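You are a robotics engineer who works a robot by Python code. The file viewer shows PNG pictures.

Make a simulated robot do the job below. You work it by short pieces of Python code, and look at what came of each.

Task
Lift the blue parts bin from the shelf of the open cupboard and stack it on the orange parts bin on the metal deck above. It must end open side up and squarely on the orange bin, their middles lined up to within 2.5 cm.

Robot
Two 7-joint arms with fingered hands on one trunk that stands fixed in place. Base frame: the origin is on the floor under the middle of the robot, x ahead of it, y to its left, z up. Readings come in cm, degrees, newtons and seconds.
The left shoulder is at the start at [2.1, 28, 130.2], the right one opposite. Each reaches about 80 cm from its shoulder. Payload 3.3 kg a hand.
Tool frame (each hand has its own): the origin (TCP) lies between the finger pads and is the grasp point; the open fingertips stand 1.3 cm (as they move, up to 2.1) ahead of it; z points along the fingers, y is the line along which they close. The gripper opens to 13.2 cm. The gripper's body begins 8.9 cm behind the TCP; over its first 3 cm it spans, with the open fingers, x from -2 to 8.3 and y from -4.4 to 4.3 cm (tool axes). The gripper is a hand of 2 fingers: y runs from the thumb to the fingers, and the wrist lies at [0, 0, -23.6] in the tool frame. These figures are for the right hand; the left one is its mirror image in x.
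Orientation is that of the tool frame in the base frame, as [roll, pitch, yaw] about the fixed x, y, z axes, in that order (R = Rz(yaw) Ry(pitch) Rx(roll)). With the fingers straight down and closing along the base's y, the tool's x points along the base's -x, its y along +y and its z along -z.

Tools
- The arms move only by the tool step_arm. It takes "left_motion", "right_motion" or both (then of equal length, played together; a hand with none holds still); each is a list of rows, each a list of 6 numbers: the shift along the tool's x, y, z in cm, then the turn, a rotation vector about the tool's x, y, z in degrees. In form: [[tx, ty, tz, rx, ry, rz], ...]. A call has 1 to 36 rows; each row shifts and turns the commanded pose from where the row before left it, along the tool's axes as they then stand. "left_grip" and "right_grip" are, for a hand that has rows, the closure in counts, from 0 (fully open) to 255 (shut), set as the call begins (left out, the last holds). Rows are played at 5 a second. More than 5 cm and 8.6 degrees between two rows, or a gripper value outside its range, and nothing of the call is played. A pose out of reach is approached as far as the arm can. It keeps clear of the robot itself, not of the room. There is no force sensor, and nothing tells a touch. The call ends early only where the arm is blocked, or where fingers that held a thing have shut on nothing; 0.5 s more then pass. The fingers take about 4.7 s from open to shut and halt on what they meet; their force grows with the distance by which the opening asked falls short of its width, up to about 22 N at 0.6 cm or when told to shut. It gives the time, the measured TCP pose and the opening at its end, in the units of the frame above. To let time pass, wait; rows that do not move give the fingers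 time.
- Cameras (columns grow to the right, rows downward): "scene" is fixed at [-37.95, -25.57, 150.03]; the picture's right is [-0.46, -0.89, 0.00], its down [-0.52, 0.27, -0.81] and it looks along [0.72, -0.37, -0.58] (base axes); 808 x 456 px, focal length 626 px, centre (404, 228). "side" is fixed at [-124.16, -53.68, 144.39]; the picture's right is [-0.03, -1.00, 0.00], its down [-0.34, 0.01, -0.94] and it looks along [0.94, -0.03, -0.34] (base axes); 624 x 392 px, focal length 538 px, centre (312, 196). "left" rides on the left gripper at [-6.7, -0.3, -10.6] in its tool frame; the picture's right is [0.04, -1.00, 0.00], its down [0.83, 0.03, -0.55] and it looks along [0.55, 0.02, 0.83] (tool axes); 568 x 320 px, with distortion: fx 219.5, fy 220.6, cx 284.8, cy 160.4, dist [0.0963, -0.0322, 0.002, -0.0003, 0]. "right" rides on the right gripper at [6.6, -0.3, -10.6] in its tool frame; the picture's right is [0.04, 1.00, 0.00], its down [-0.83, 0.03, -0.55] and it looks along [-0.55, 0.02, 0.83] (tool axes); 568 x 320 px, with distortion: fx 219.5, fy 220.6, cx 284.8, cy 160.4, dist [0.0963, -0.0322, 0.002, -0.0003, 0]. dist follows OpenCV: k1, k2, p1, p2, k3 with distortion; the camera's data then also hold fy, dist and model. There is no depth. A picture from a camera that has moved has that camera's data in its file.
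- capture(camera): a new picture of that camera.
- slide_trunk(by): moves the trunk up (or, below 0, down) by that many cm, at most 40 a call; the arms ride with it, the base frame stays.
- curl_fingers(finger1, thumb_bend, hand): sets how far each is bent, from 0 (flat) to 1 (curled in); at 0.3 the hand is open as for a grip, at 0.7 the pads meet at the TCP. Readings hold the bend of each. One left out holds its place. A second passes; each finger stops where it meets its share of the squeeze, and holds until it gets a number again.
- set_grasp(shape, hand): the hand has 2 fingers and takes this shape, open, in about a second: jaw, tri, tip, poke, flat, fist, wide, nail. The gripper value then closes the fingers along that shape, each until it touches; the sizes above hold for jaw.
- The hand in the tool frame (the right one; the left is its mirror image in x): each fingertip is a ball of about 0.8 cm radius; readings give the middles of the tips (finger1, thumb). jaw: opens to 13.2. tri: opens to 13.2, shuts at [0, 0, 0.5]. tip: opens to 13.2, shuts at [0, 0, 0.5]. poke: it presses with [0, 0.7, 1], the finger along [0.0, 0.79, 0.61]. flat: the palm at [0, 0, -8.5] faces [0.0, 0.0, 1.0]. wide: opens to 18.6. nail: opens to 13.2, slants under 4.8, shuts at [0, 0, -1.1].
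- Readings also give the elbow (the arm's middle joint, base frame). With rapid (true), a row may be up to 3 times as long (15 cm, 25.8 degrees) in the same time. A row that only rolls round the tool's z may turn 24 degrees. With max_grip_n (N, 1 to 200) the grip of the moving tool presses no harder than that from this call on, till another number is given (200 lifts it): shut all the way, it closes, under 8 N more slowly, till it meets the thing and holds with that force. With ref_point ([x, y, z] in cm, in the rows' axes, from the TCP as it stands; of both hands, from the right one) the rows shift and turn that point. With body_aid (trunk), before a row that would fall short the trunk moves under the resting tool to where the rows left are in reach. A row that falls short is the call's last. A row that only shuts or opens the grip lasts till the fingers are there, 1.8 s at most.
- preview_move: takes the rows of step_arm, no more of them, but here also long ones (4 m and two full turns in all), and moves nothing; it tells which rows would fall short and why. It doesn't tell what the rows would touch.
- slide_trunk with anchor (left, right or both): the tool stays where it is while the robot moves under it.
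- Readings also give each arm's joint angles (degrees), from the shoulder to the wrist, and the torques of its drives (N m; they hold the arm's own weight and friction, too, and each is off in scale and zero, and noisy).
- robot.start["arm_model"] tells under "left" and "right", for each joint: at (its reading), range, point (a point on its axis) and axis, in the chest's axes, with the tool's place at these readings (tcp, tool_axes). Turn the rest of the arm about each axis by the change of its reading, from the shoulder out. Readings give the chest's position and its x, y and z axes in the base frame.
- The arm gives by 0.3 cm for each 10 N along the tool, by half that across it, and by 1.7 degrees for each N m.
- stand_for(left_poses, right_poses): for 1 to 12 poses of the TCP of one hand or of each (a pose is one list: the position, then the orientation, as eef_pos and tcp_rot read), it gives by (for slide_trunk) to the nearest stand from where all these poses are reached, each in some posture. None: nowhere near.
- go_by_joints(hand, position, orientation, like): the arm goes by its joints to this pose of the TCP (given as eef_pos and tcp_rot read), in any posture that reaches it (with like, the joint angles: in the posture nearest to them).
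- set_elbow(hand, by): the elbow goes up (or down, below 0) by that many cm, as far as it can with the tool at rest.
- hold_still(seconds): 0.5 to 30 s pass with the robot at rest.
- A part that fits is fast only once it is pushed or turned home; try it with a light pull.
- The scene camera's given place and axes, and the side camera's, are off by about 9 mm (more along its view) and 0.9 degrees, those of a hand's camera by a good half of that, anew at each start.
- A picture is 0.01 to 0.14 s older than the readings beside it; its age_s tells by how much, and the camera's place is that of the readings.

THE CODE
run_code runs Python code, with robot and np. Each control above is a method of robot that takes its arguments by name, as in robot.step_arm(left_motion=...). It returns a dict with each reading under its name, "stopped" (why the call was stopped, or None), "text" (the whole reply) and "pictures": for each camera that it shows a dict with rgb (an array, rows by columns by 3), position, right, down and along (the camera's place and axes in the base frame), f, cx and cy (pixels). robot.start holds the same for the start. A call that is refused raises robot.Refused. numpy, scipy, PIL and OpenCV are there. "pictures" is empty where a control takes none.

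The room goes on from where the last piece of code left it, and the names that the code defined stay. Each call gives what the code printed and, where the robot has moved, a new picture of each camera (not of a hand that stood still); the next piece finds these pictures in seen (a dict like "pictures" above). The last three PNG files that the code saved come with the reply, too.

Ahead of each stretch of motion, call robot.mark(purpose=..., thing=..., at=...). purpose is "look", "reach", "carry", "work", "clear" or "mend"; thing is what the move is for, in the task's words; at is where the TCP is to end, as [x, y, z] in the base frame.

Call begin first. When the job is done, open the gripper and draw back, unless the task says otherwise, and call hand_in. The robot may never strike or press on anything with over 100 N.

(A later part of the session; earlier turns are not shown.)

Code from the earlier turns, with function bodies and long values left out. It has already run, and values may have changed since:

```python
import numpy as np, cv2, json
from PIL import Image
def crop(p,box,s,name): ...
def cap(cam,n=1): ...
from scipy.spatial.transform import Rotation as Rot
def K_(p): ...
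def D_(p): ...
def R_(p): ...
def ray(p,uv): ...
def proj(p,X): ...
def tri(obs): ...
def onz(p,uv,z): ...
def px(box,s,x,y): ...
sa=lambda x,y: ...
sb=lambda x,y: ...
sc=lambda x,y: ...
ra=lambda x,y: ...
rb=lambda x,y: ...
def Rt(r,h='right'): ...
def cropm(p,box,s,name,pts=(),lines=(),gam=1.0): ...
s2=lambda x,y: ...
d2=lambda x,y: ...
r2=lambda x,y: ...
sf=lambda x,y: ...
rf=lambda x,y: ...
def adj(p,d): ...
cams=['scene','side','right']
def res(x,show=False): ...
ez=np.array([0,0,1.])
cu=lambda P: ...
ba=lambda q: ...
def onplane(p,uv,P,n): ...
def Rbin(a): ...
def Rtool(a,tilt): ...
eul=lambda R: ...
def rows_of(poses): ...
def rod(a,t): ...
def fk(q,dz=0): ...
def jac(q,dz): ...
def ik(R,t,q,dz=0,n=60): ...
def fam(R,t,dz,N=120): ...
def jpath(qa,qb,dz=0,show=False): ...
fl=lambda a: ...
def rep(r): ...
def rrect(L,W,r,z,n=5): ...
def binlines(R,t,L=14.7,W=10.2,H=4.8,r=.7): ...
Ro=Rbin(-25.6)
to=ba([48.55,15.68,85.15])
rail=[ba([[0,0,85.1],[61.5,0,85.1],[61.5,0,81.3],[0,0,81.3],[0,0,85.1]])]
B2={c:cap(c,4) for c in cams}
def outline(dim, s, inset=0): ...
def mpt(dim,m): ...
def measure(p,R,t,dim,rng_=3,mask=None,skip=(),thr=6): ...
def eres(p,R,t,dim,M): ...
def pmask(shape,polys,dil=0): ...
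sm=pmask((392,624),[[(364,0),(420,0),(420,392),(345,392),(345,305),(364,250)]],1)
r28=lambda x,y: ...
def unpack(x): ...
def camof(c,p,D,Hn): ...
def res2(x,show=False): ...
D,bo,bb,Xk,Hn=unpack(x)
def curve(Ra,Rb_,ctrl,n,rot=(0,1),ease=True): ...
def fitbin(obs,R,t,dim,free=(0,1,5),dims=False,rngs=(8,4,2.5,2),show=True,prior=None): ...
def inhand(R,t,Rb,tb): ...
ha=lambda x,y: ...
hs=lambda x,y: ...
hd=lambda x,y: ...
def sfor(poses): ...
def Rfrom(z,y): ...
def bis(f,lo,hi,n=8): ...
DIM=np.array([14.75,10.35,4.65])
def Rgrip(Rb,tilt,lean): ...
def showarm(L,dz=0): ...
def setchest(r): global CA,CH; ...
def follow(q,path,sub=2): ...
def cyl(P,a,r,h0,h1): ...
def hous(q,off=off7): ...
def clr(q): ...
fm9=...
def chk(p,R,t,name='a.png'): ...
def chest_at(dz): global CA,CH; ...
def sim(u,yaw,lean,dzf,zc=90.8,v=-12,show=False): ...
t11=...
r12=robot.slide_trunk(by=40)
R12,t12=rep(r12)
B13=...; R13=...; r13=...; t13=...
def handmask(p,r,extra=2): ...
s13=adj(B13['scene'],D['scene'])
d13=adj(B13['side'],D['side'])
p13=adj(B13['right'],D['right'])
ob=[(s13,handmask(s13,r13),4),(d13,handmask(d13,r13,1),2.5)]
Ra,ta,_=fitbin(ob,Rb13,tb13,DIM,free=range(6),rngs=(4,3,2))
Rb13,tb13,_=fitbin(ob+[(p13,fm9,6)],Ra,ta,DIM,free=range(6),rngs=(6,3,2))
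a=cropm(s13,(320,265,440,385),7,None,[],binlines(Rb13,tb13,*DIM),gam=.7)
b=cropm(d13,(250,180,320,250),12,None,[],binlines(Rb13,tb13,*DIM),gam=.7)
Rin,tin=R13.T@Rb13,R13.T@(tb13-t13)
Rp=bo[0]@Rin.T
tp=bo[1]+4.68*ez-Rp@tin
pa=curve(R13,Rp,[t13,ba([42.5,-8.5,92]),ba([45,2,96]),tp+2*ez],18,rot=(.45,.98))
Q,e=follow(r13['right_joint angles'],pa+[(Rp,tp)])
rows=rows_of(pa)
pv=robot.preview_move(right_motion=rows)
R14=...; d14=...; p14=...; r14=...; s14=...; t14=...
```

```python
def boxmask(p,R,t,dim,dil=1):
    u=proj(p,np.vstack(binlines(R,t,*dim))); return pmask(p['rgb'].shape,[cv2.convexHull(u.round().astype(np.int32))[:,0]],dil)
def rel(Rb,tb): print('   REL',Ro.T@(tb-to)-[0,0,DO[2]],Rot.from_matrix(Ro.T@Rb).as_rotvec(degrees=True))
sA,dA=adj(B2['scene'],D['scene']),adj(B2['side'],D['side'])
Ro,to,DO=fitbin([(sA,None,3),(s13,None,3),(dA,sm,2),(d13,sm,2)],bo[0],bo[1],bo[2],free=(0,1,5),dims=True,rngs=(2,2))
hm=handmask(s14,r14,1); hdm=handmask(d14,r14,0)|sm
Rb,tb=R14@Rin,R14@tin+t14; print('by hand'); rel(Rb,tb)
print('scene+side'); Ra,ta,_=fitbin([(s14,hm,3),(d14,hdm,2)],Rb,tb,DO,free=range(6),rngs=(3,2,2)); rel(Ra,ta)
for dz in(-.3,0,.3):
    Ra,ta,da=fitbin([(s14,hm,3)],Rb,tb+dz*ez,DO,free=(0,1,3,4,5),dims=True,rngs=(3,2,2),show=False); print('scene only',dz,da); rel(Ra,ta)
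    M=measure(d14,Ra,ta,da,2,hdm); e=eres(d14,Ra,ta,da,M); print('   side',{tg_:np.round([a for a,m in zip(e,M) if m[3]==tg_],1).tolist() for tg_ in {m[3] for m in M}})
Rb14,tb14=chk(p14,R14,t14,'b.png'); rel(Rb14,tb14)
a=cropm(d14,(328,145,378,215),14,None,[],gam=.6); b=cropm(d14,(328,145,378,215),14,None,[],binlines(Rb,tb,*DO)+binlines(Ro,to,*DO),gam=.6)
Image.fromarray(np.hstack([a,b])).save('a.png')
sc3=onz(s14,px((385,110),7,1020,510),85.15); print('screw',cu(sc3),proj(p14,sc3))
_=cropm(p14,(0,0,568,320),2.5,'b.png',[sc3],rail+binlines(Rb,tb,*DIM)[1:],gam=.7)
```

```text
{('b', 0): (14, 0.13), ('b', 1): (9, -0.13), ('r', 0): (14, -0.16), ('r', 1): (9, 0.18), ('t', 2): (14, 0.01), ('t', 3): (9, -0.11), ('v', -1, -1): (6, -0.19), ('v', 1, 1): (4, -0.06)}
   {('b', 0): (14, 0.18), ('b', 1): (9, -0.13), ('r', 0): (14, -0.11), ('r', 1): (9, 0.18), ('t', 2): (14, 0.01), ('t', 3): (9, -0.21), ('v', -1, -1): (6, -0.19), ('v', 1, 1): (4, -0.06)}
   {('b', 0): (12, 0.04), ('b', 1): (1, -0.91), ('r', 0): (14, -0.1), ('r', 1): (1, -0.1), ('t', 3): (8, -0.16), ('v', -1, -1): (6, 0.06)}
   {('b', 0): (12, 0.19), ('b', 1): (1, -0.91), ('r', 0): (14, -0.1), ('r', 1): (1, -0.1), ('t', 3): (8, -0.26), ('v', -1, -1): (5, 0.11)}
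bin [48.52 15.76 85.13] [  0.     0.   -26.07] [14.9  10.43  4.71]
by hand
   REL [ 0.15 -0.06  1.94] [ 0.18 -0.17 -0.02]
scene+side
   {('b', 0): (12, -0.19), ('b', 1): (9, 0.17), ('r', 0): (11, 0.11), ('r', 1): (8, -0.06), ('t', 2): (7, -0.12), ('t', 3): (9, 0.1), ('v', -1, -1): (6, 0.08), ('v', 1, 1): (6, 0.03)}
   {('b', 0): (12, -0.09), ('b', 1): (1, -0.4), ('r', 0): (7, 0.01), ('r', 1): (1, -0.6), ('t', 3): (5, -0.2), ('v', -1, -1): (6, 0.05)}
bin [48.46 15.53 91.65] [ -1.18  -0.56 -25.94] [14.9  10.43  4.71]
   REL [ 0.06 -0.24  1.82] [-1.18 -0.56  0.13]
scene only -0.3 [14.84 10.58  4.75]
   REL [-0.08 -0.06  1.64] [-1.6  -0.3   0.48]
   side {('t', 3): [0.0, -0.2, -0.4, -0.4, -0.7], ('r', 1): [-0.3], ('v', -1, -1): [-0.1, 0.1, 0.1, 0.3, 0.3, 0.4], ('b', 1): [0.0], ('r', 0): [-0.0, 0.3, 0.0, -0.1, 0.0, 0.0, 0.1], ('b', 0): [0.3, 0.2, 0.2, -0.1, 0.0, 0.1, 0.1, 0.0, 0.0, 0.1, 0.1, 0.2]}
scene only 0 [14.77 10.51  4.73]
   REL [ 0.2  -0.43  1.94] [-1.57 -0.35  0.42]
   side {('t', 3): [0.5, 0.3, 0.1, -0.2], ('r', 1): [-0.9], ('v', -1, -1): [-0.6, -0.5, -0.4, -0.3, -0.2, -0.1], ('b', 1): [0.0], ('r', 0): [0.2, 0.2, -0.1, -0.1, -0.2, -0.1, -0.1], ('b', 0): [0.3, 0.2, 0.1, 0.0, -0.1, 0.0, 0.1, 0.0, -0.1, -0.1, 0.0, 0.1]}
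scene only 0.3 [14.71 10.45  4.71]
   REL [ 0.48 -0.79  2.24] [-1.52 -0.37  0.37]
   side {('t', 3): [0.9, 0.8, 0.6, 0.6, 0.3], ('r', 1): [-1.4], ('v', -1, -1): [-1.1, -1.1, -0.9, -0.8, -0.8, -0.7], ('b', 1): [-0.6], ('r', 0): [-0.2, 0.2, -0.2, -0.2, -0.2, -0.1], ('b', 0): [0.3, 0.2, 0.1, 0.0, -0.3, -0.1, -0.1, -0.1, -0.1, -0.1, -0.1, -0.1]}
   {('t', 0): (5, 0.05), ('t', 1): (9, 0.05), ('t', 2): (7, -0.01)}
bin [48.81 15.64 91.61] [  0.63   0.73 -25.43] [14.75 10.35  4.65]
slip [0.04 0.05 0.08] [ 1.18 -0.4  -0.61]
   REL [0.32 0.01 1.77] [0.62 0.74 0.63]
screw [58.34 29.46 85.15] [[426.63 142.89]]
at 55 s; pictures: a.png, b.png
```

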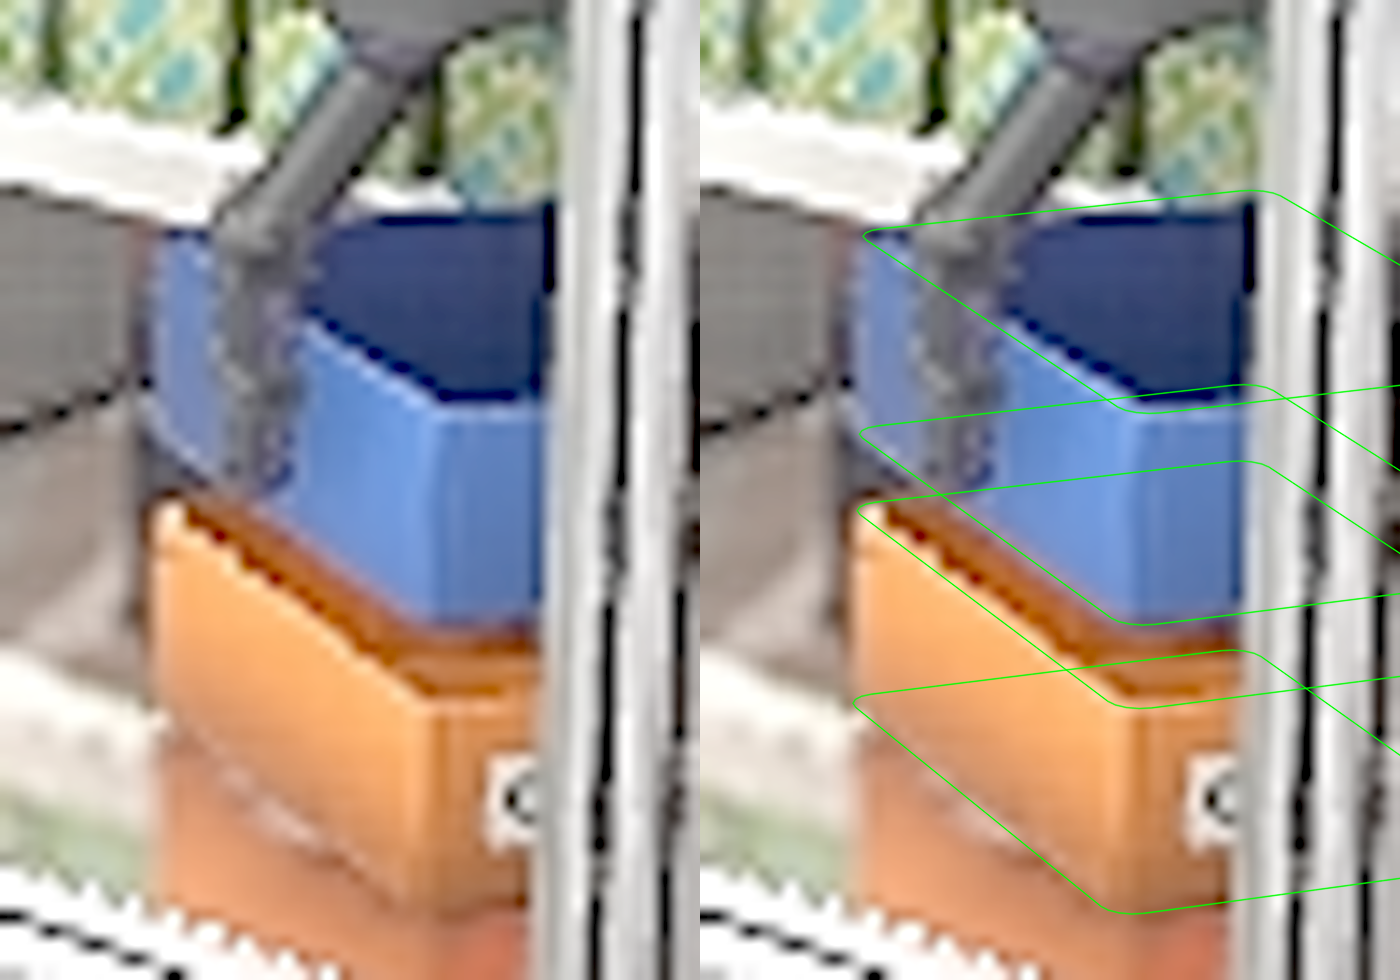

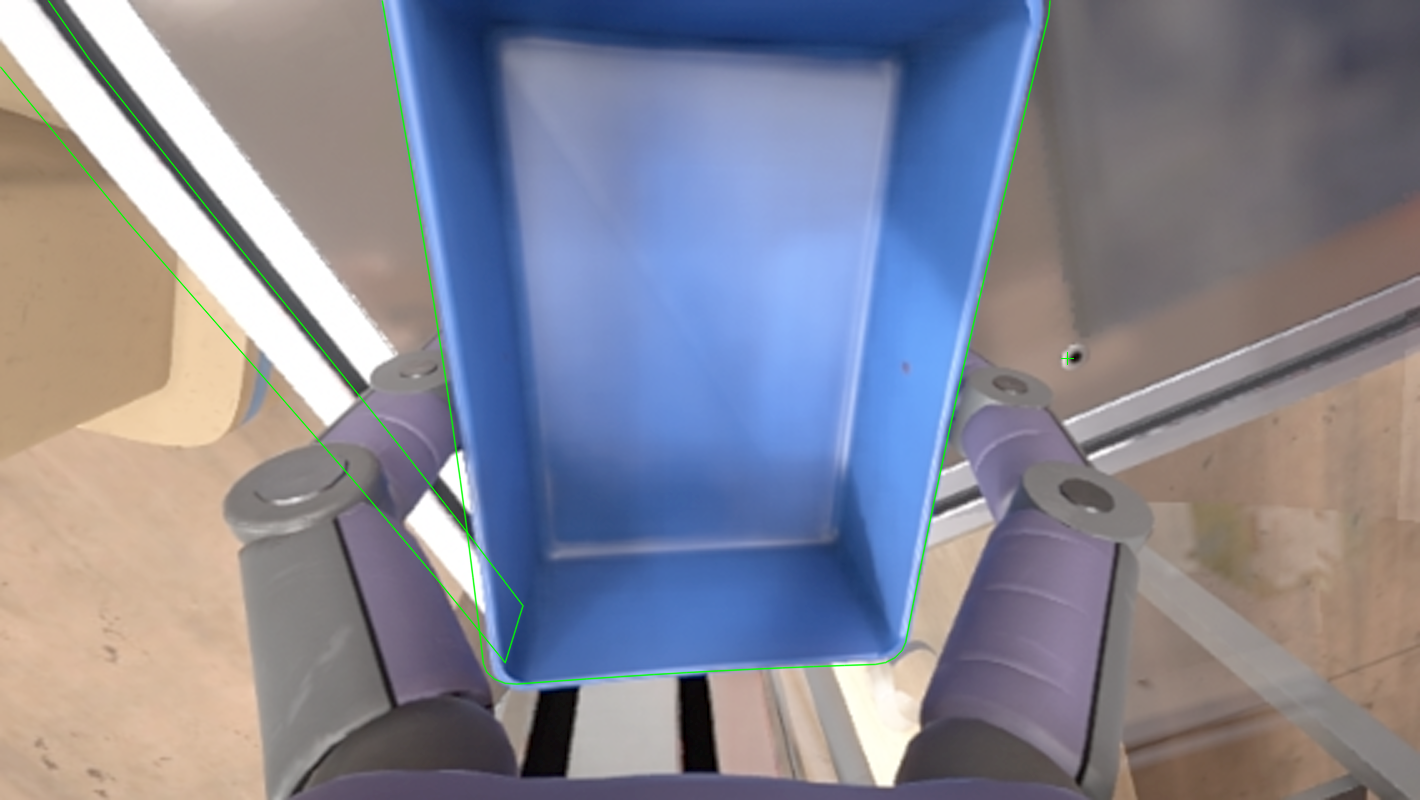

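```python
Rbe=Ro@Rot.from_rotvec([-1.0,-.35,.2],degrees=True).as_matrix(); tbe=to+Ro@[.06,-.23,DO[2]+1.8]
Rin,tin=R14.T@Rbe,R14.T@(tbe-t14)
R15=Ro@Rin.T; t15=to+(DO[2]-.03)*ez-R15@tin
rows=rows_of(curve(R14,R15,[t14,t15+.8*ez,t15],5)); pv=robot.preview_move(right_motion=rows); print(pv['text'],cu(t15),eul(R15))
if pv['text'].startswith('every row'):
    robot.mark(purpose='carry',thing='blue parts bin',at=fl(t15))
    r15=robot.step_arm(right_motion=rows); R15,t15=rep(r15)
    B15={c:cap(c,6) for c in cams}; s15,d15,p15=[adj(B15[c],D[c]) for c in cams]
    Rb,tb=R15@Rin,R15@tin+t15; rel(Rb,tb)
    Ra,ta,_=fitbin([(s15,handmask(s15,r15,1),3),(d15,handmask(d15,r15,0)|sm,2)],Rb,tb,DO,free=range(6),rngs=(2,2)); rel(Ra,ta)
    _=cropm(s15,(400,135,530,255),9,'a.png',gam=.7); _=cropm(d15,(328,155,378,215),14,'b.png',gam=.6)
```

```text
every row is in reach
right fingertips at the last pose, as now bent (base frame): [[37.2, -80.4, 92.8], [33.4, -69.5, 91.6]] [48.78 15.77 92.66] [173.27 -12.02  20.31]
t 56.7 stopped None 
tcp [ 35.2  -74.98  92.79] cup [48.72 15.73 92.79] [173.2, -12.0, 20.6] gap 9.98 [[-0.03, 5.68, 0.56], [0.07, -5.92, 0.46]] 
q [45.3, 44.1, 48.1, 38.8, 10.1, -88.9, -1.6] elbow [ 43.76 -14.87 115.66] chest [0.74, -0.12, 128.16] 
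tau [6.06, 12.17, -0.92, 2.82, -0.15, -0.03, 0.16]
   REL [-0.03 -0.07  0.1 ] [ 0.07 -0.02  0.27]
   {('b', 0): (12, -0.2), ('b', 1): (9, -0.11), ('r', 0): (11, 0.32), ('r', 1): (9, -0.02), ('t', 2): (7, -0.18), ('t', 3): (9, 0.4), ('v', -1, -1): (6, 0.61), ('v', 1, 1): (6, 0.15)}
   {('b', 0): (11, 0.2), ('b', 1): (1, -0.49), ('r', 0): (7, 0.01), ('r', 1): (1, -0.29), ('t', 3): (4, -0.1), ('v', -1, -1): (6, 0.07)}
bin [48.57 15.71 90.09] [  0.03  -0.71 -26.07] [14.9  10.43  4.71]
   REL [ 0.07 -0.02  0.25] [ 0.03 -0.71  0.  ]
at 57 s; pictures: scene, right, side, a.png, b.png
```

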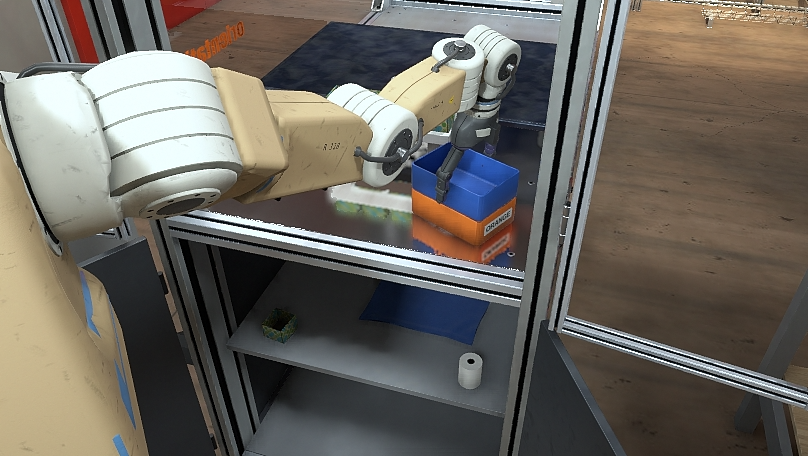

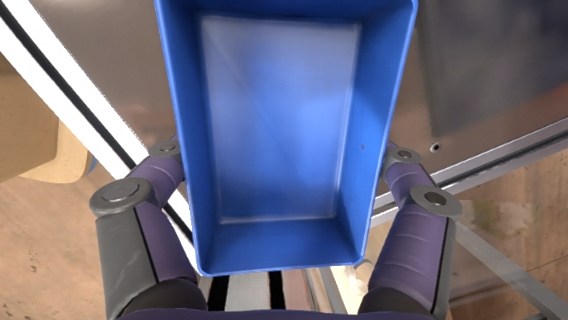

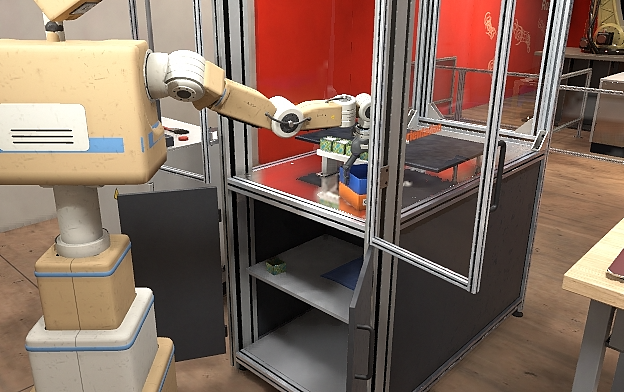

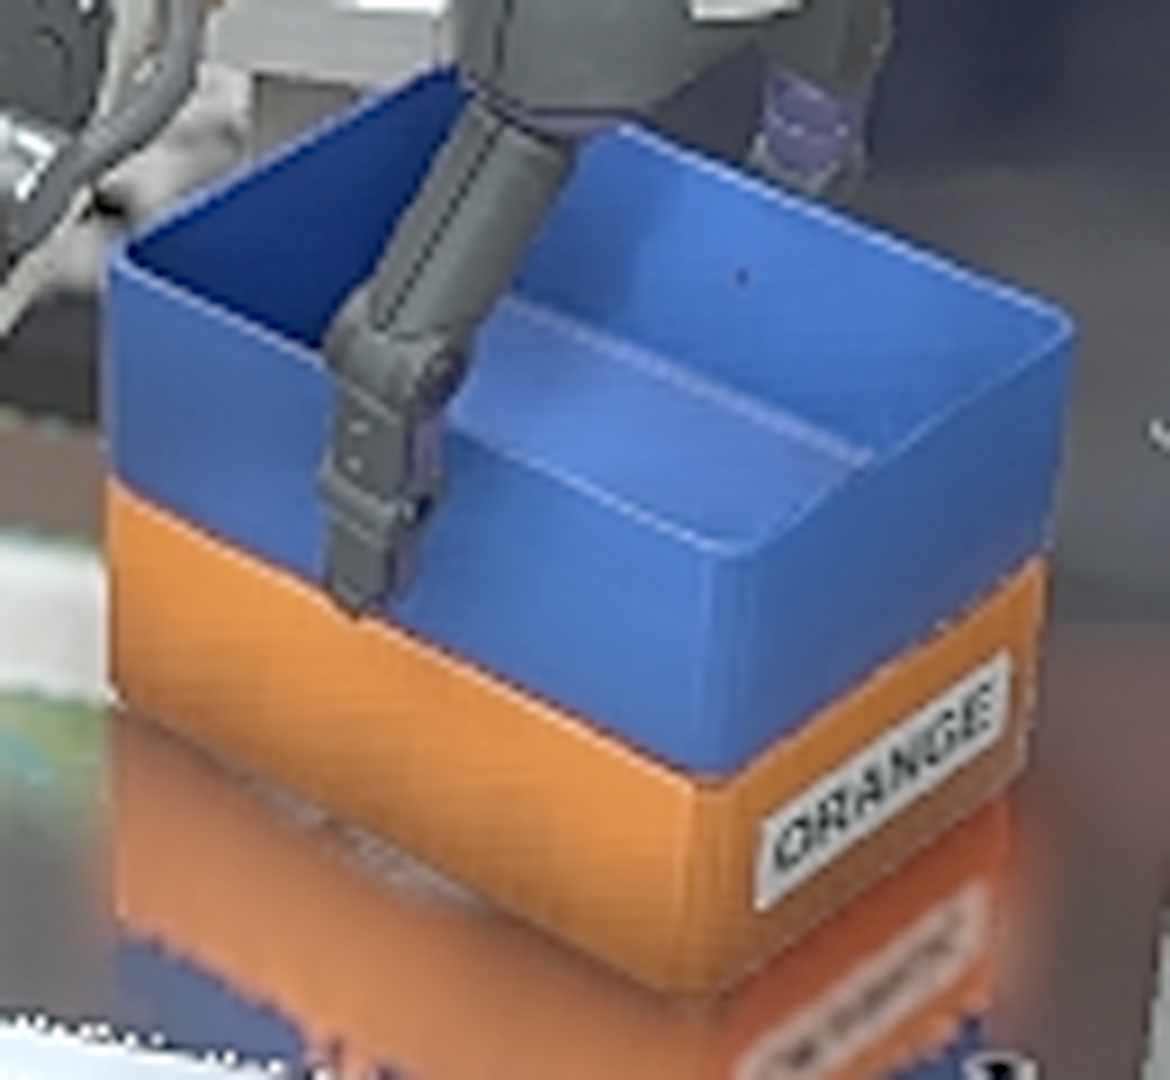

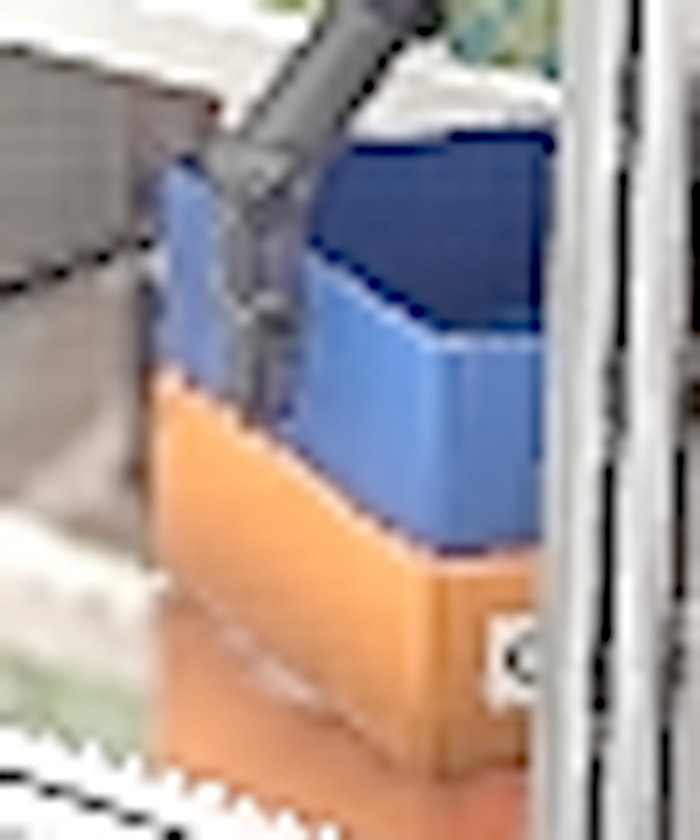

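```python
robot.mark(purpose='clear',thing='blue parts bin',at=fl(t15))
r16=robot.step_arm(right_motion=[[0.]*6],right_grip=0); R16,t16=rep(r16)
B16={c:cap(c,5) for c in cams}; s16,d16,p16=[adj(B16[c],D[c]) for c in cams]
Ra,ta,_=fitbin([(s16,handmask(s16,r16,1),3),(d16,handmask(d16,r16,0)|sm,2)],Ra,ta,DO,free=range(6),rngs=(3,2)); rel(Ra,ta)
_=cropm(s16,(400,135,530,255),8,'a.png',gam=.7)
setchest(r16)
R17=Rgrip(Ro,8,33); t17=ba([43,-3,102])
pa=curve(R16,R17,[t16,t16+9*ez-.3*Ro[:,1],ba([47,10,102.5]),t17],16,rot=(.15,1)); Q,e=follow(r16['right_joint angles'],pa)
for (R,t),q in zip(pa,Q):
    T=(np.array(r16['right_fingertips'])@R.T+t-ta)@Ra; dd=np.linalg.norm(np.maximum(0,np.abs(T-[0,0,DO[2]/2])-DO/2),axis=1)-.85
    print(cu(t),dd,q.round(0))
rows=rows_of(pa); print(robot.preview_move(right_motion=rows)['text'])
```

```text
t 57.9 stopped None 
tcp [ 35.18 -75.05  92.7 ] cup [48.78 15.76 92.7 ] [173.7, -11.9, 20.5] gap 13.2 [[0.01, 7.41, 0.56], [0.06, -7.5, 0.47]] 
q [45.4, 44.2, 47.9, 38.1, 10.1, -88.5, -1.5] elbow [ 43.76 -14.87 115.66] chest [0.84, -0.28, 128.19] 
tau [6.93, 13.9, -0.99, 3.82, -0.23, 0.21, 0.15]
   {('b', 0): (11, -0.2), ('b', 1): (9, -0.0), ('r', 0): (11, 0.4), ('r', 1): (9, -0.0), ('t', 2): (7, -0.21), ('t', 3): (9, 0.4), ('v', -1, -1): (6, 0.54), ('v', 1, 1): (6, 0.14)}
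   {('b', 0): (9, 0.0), ('b', 1): (1, -0.5), ('r', 0): (8, -0.0), ('r', 1): (1, -0.49), ('t', 3): (5, -0.1), ('v', -1, -1): (6, -0.0)}
bin [48.57 15.66 90.13] [ -0.06  -0.67 -26.11] [14.9  10.43  4.71]
   REL [ 0.09 -0.07  0.29] [-0.06 -0.67 -0.04]
[48.78 15.76 92.7 ] [1.54 1.16] [ 45.  44.  48.  38.  10. -88.  -2.]
[48.77 15.74 93.24] [1.51 1.18] [ 45.  44.  48.  39.  10. -90.  -1.]
[48.74 15.66 94.19] [1.43 1.27] [ 45.  44.  47.  42.  11. -92.  -1.]
[48.68 15.46 95.48] [1.41 1.48] [ 45.  44.  46.  45.  11. -95.  -1.]
[48.53 15.02 97.01] [2.14 2.03] [ 43.  43.  46.  51.  12. -99.  -2.]
[48.27 14.17 98.61] [3.62 3.31] [  40.   40.   46.   62.   14. -104.   -2.]
[ 47.84  12.8  100.  ] [5.28 5.01] [  35.   38.   46.   73.   16. -108.   -1.]
[ 47.29  10.99 100.98] [6.6  6.85] [  30.   35.   45.   84.   17. -112.   -0.]
[ 46.68   8.98 101.57] [7.53 8.7 ] [  25.   33.   45.   94.   19. -115.    1.]
[ 46.04   6.91 101.89] [ 8.19 10.54] [  21.   29.   46.  103.   16. -115.    5.]
[ 45.42   4.88 102.05] [ 8.68 12.33] [  17.   26.   47.  112.   13. -115.    8.]
[ 44.83   2.96 102.11] [ 9.08 14.04] [  14.   23.   47.  119.   10. -115.   12.]
[ 44.29   1.2  102.11] [ 9.7 15.6] [  10.   20.   47.  125.    8. -115.   15.]
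[ 43.82  -0.33 102.08] [10.46 16.96] [   7.   18.   46.  130.    7. -115.   18.]
[ 43.44  -1.57 102.05] [11.21 18.08] [   4.   16.   45.  134.    6. -115.   21.]
[ 43.16  -2.48 102.02] [11.83 18.9 ] [   2.   15.   44.  137.    5. -115.   23.]
[ 43.  -3. 102.] [12.19 19.36] [   1.   15.   43.  138.    4. -115.   24.]
right hand would fall short: row 9, 10, 11, 12, 13, 14 (row 9: joint 6 at its end (1 is at the shoulder); short by 0.7 cm and 1.0 degrees; another posture of the arm reaches the last pose; with body_aid the robot looks for a place from which the rows are in reach)
right fingertips at the last pose, as now bent (base frame): [[28.2, -63.8, 105.6], [24.2, -51.9, 97.5]]
at 58 s; pictures: scene, right, side, a.png
```

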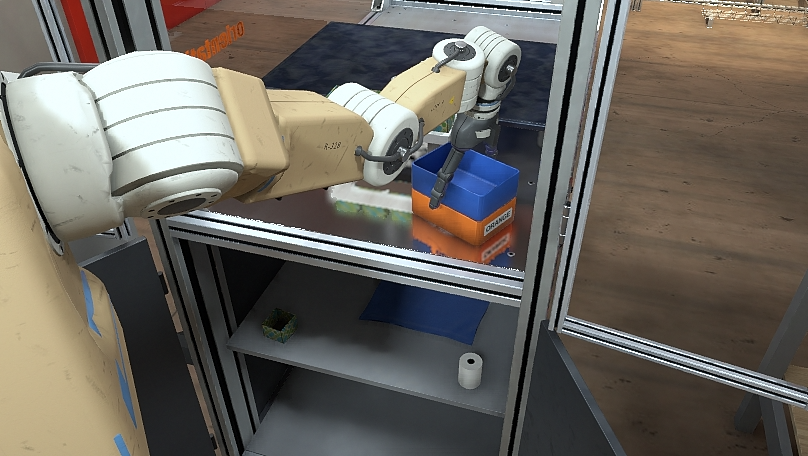

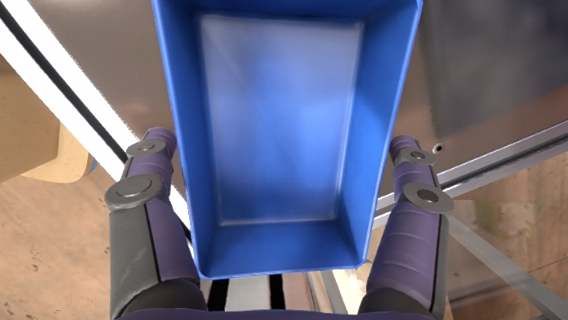

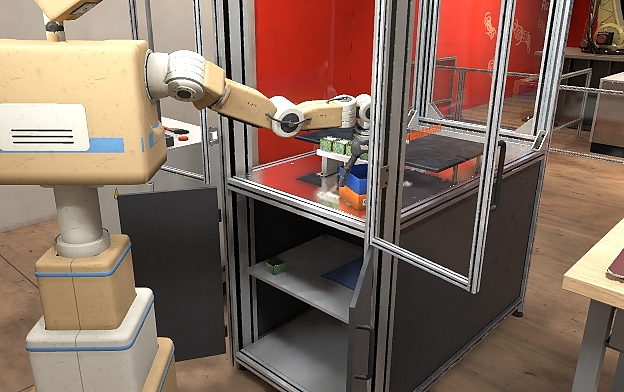

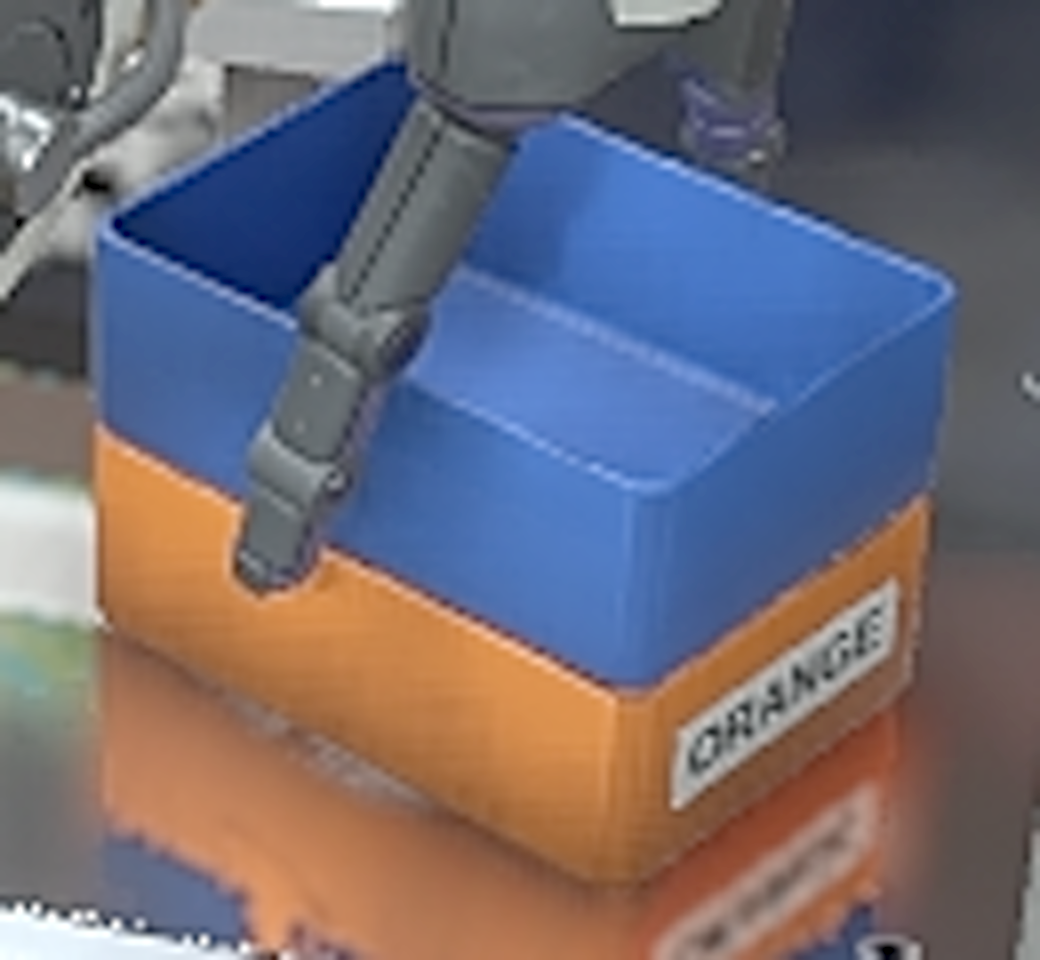

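```python
R17=Rgrip(Ro,8,34); t17=ba([42.5,-3.5,99.5])
pa=curve(R16,R17,[t16,t16+8.5*ez-.2*Ro[:,1],ba([47,11,101]),t17],15,rot=(.14,.8)); Q,e=follow(r16['right_joint angles'],pa)
dd=[(np.linalg.norm(np.maximum(0,np.abs((np.array(r16['right_fingertips'])@R.T+t-ta)@Ra-[0,0,DO[2]/2])-DO/2),axis=1)-.85).min() for R,t in pa]
print(np.round(dd,1),Q[:,5].min(),Q[:,3].max())
rows=rows_of(pa); pv=robot.preview_move(right_motion=rows); print(pv['text'])
if pv['text'].startswith('every row') and min(dd)>1:
    robot.mark(purpose='clear',thing='blue parts bin',at=fl(t17))
    r17=robot.step_arm(right_motion=rows); R17,t17=rep(r17)
    B17={c:cap(c,5) for c in cams}; s17,d17,p17=[adj(B17[c],D[c]) for c in cams]
    Rf,tf,_=fitbin([(s17,handmask(s17,r17,1),3),(d17,handmask(d17,r17,0)|sm,2)],Ra,ta,DO,free=range(6),rngs=(3,2)); rel(Rf,tf)
    a=cropm(sA,(220,40,560,410),2.4,None,gam=.8); b=cropm(s17,(220,40,560,410),2.4,None,gam=.8)
    Image.fromarray(np.hstack([a,b])).save('a.png')
```

```text
[ 1.2  1.2  1.3  1.5  2.3  3.8  5.6  6.4  7.   7.4  7.8  8.6  9.2  9.9 10.5 10.8] -111.03560342438371 138.38369504781932
every row is in reach
right fingertips at the last pose, as now bent (base frame): [[28.2, -63.0, 103.2], [24.3, -51.2, 94.9]]
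t 61.6 stopped None 
tcp [ 25.95 -56.73  99.53] cup [42.42 -3.74 99.53] [145.5, -6.8, 23.1] gap 13.2 [[0.01, 7.41, 0.56], [0.06, -7.5, 0.47]] 
q [-11.2, 19.5, 33.8, 138.3, 16.6, -108.3, 29.1] elbow [ 49.2  -35.04 101.61] chest [0.69, -0.08, 128.21] 
tau [1.96, 7.51, 2.96, 3.03, 0.27, 0.56, 0.11]
   {('b', 0): (14, -0.25), ('b', 1): (9, -0.0), ('r', 0): (12, 0.21), ('r', 1): (9, 0.0), ('t', 2): (14, -0.19), ('t', 3): (5, 0.2), ('v', -1, -1): (6, 0.51), ('v', 1, 1): (6, 0.14)}
   {('b', 0): (14, 0.05), ('b', 1): (1, -0.48), ('r', 0): (14, 0.01), ('r', 1): (1, -0.27), ('t', 3): (7, 0.19), ('v', -1, -1): (6, -0.13)}
bin [48.55 15.66 90.16] [  0.05  -0.38 -25.96] [14.9  10.43  4.71]
   REL [ 0.08 -0.07  0.32] [ 0.05 -0.38  0.11]
at 62 s; pictures: scene, right, side, a.png
```

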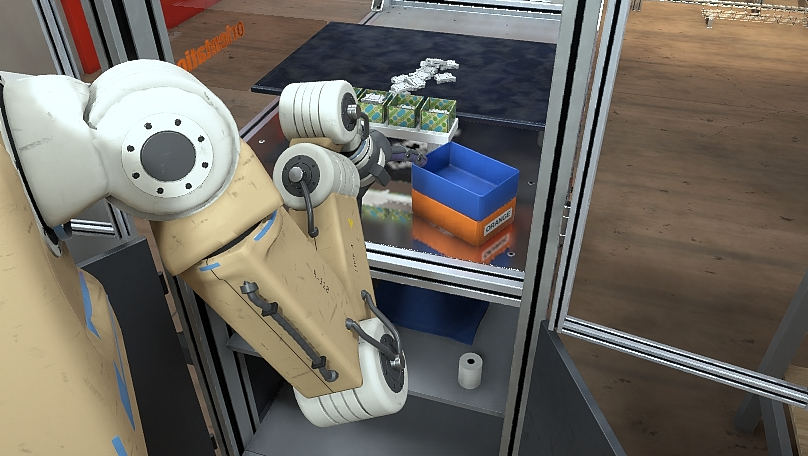

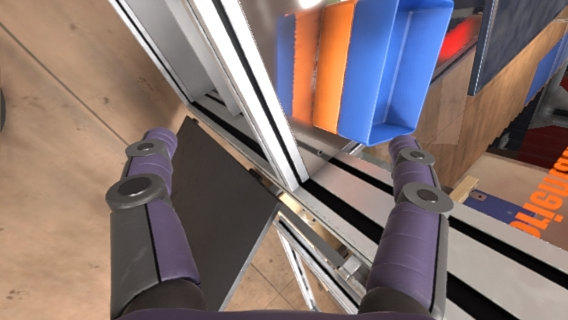

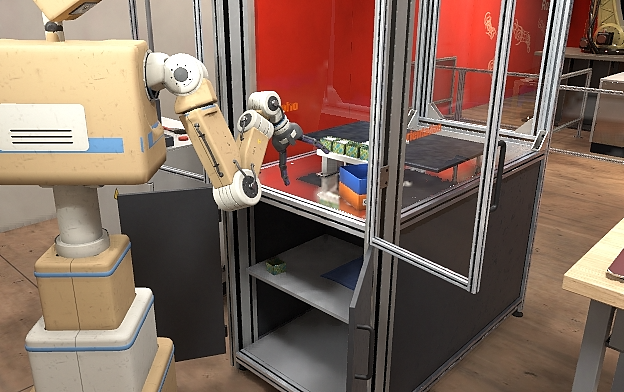

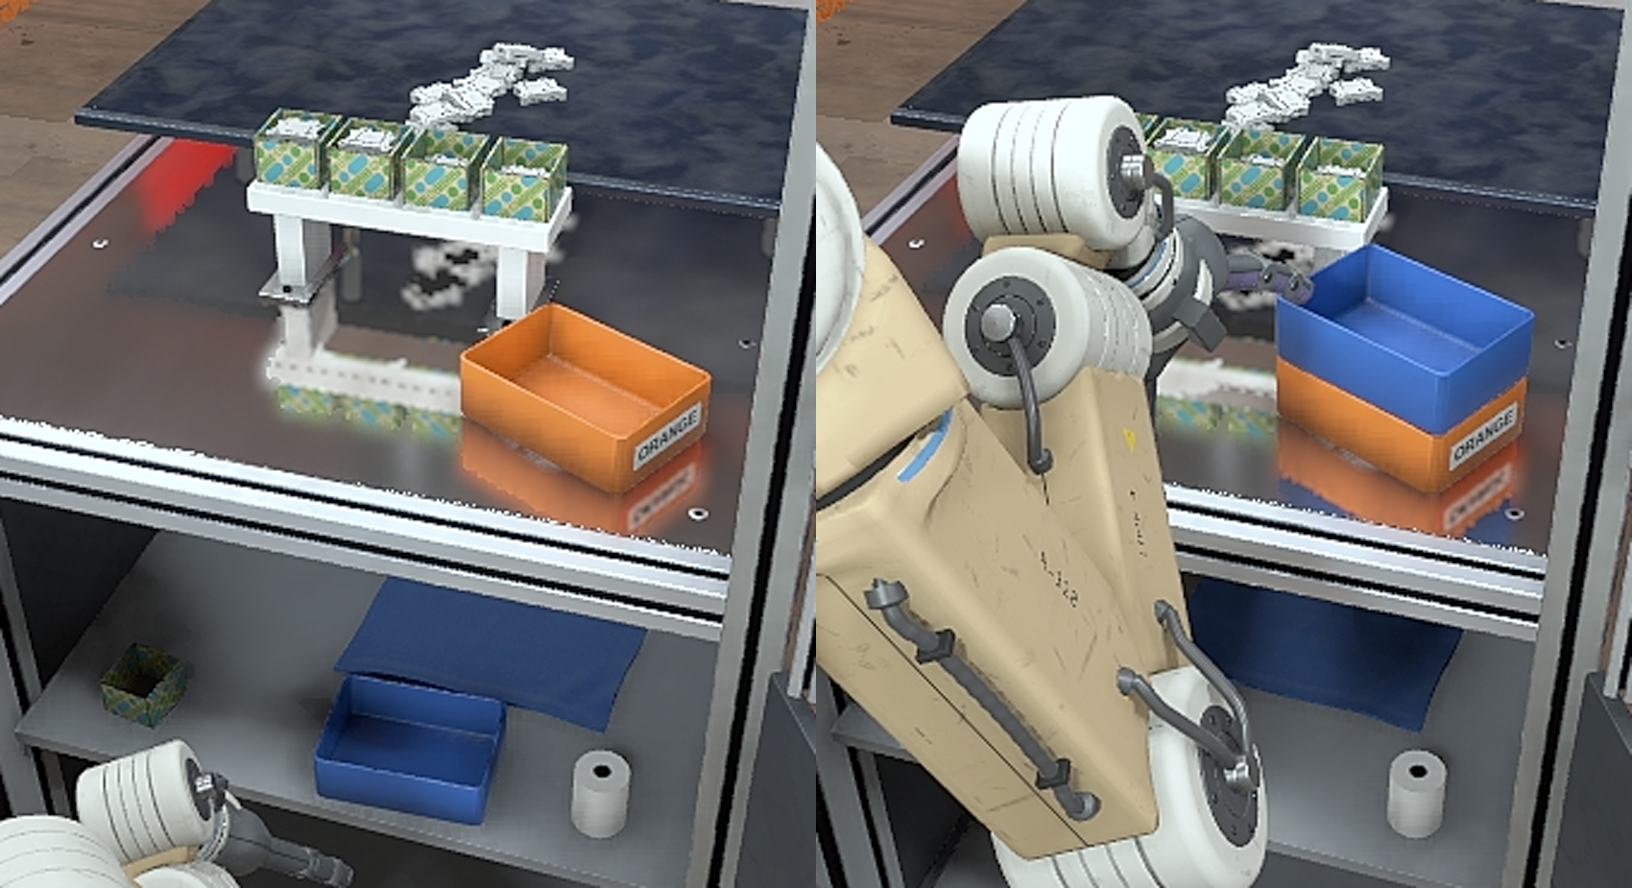

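Request:
hand_in()

```text
Handed in.
```

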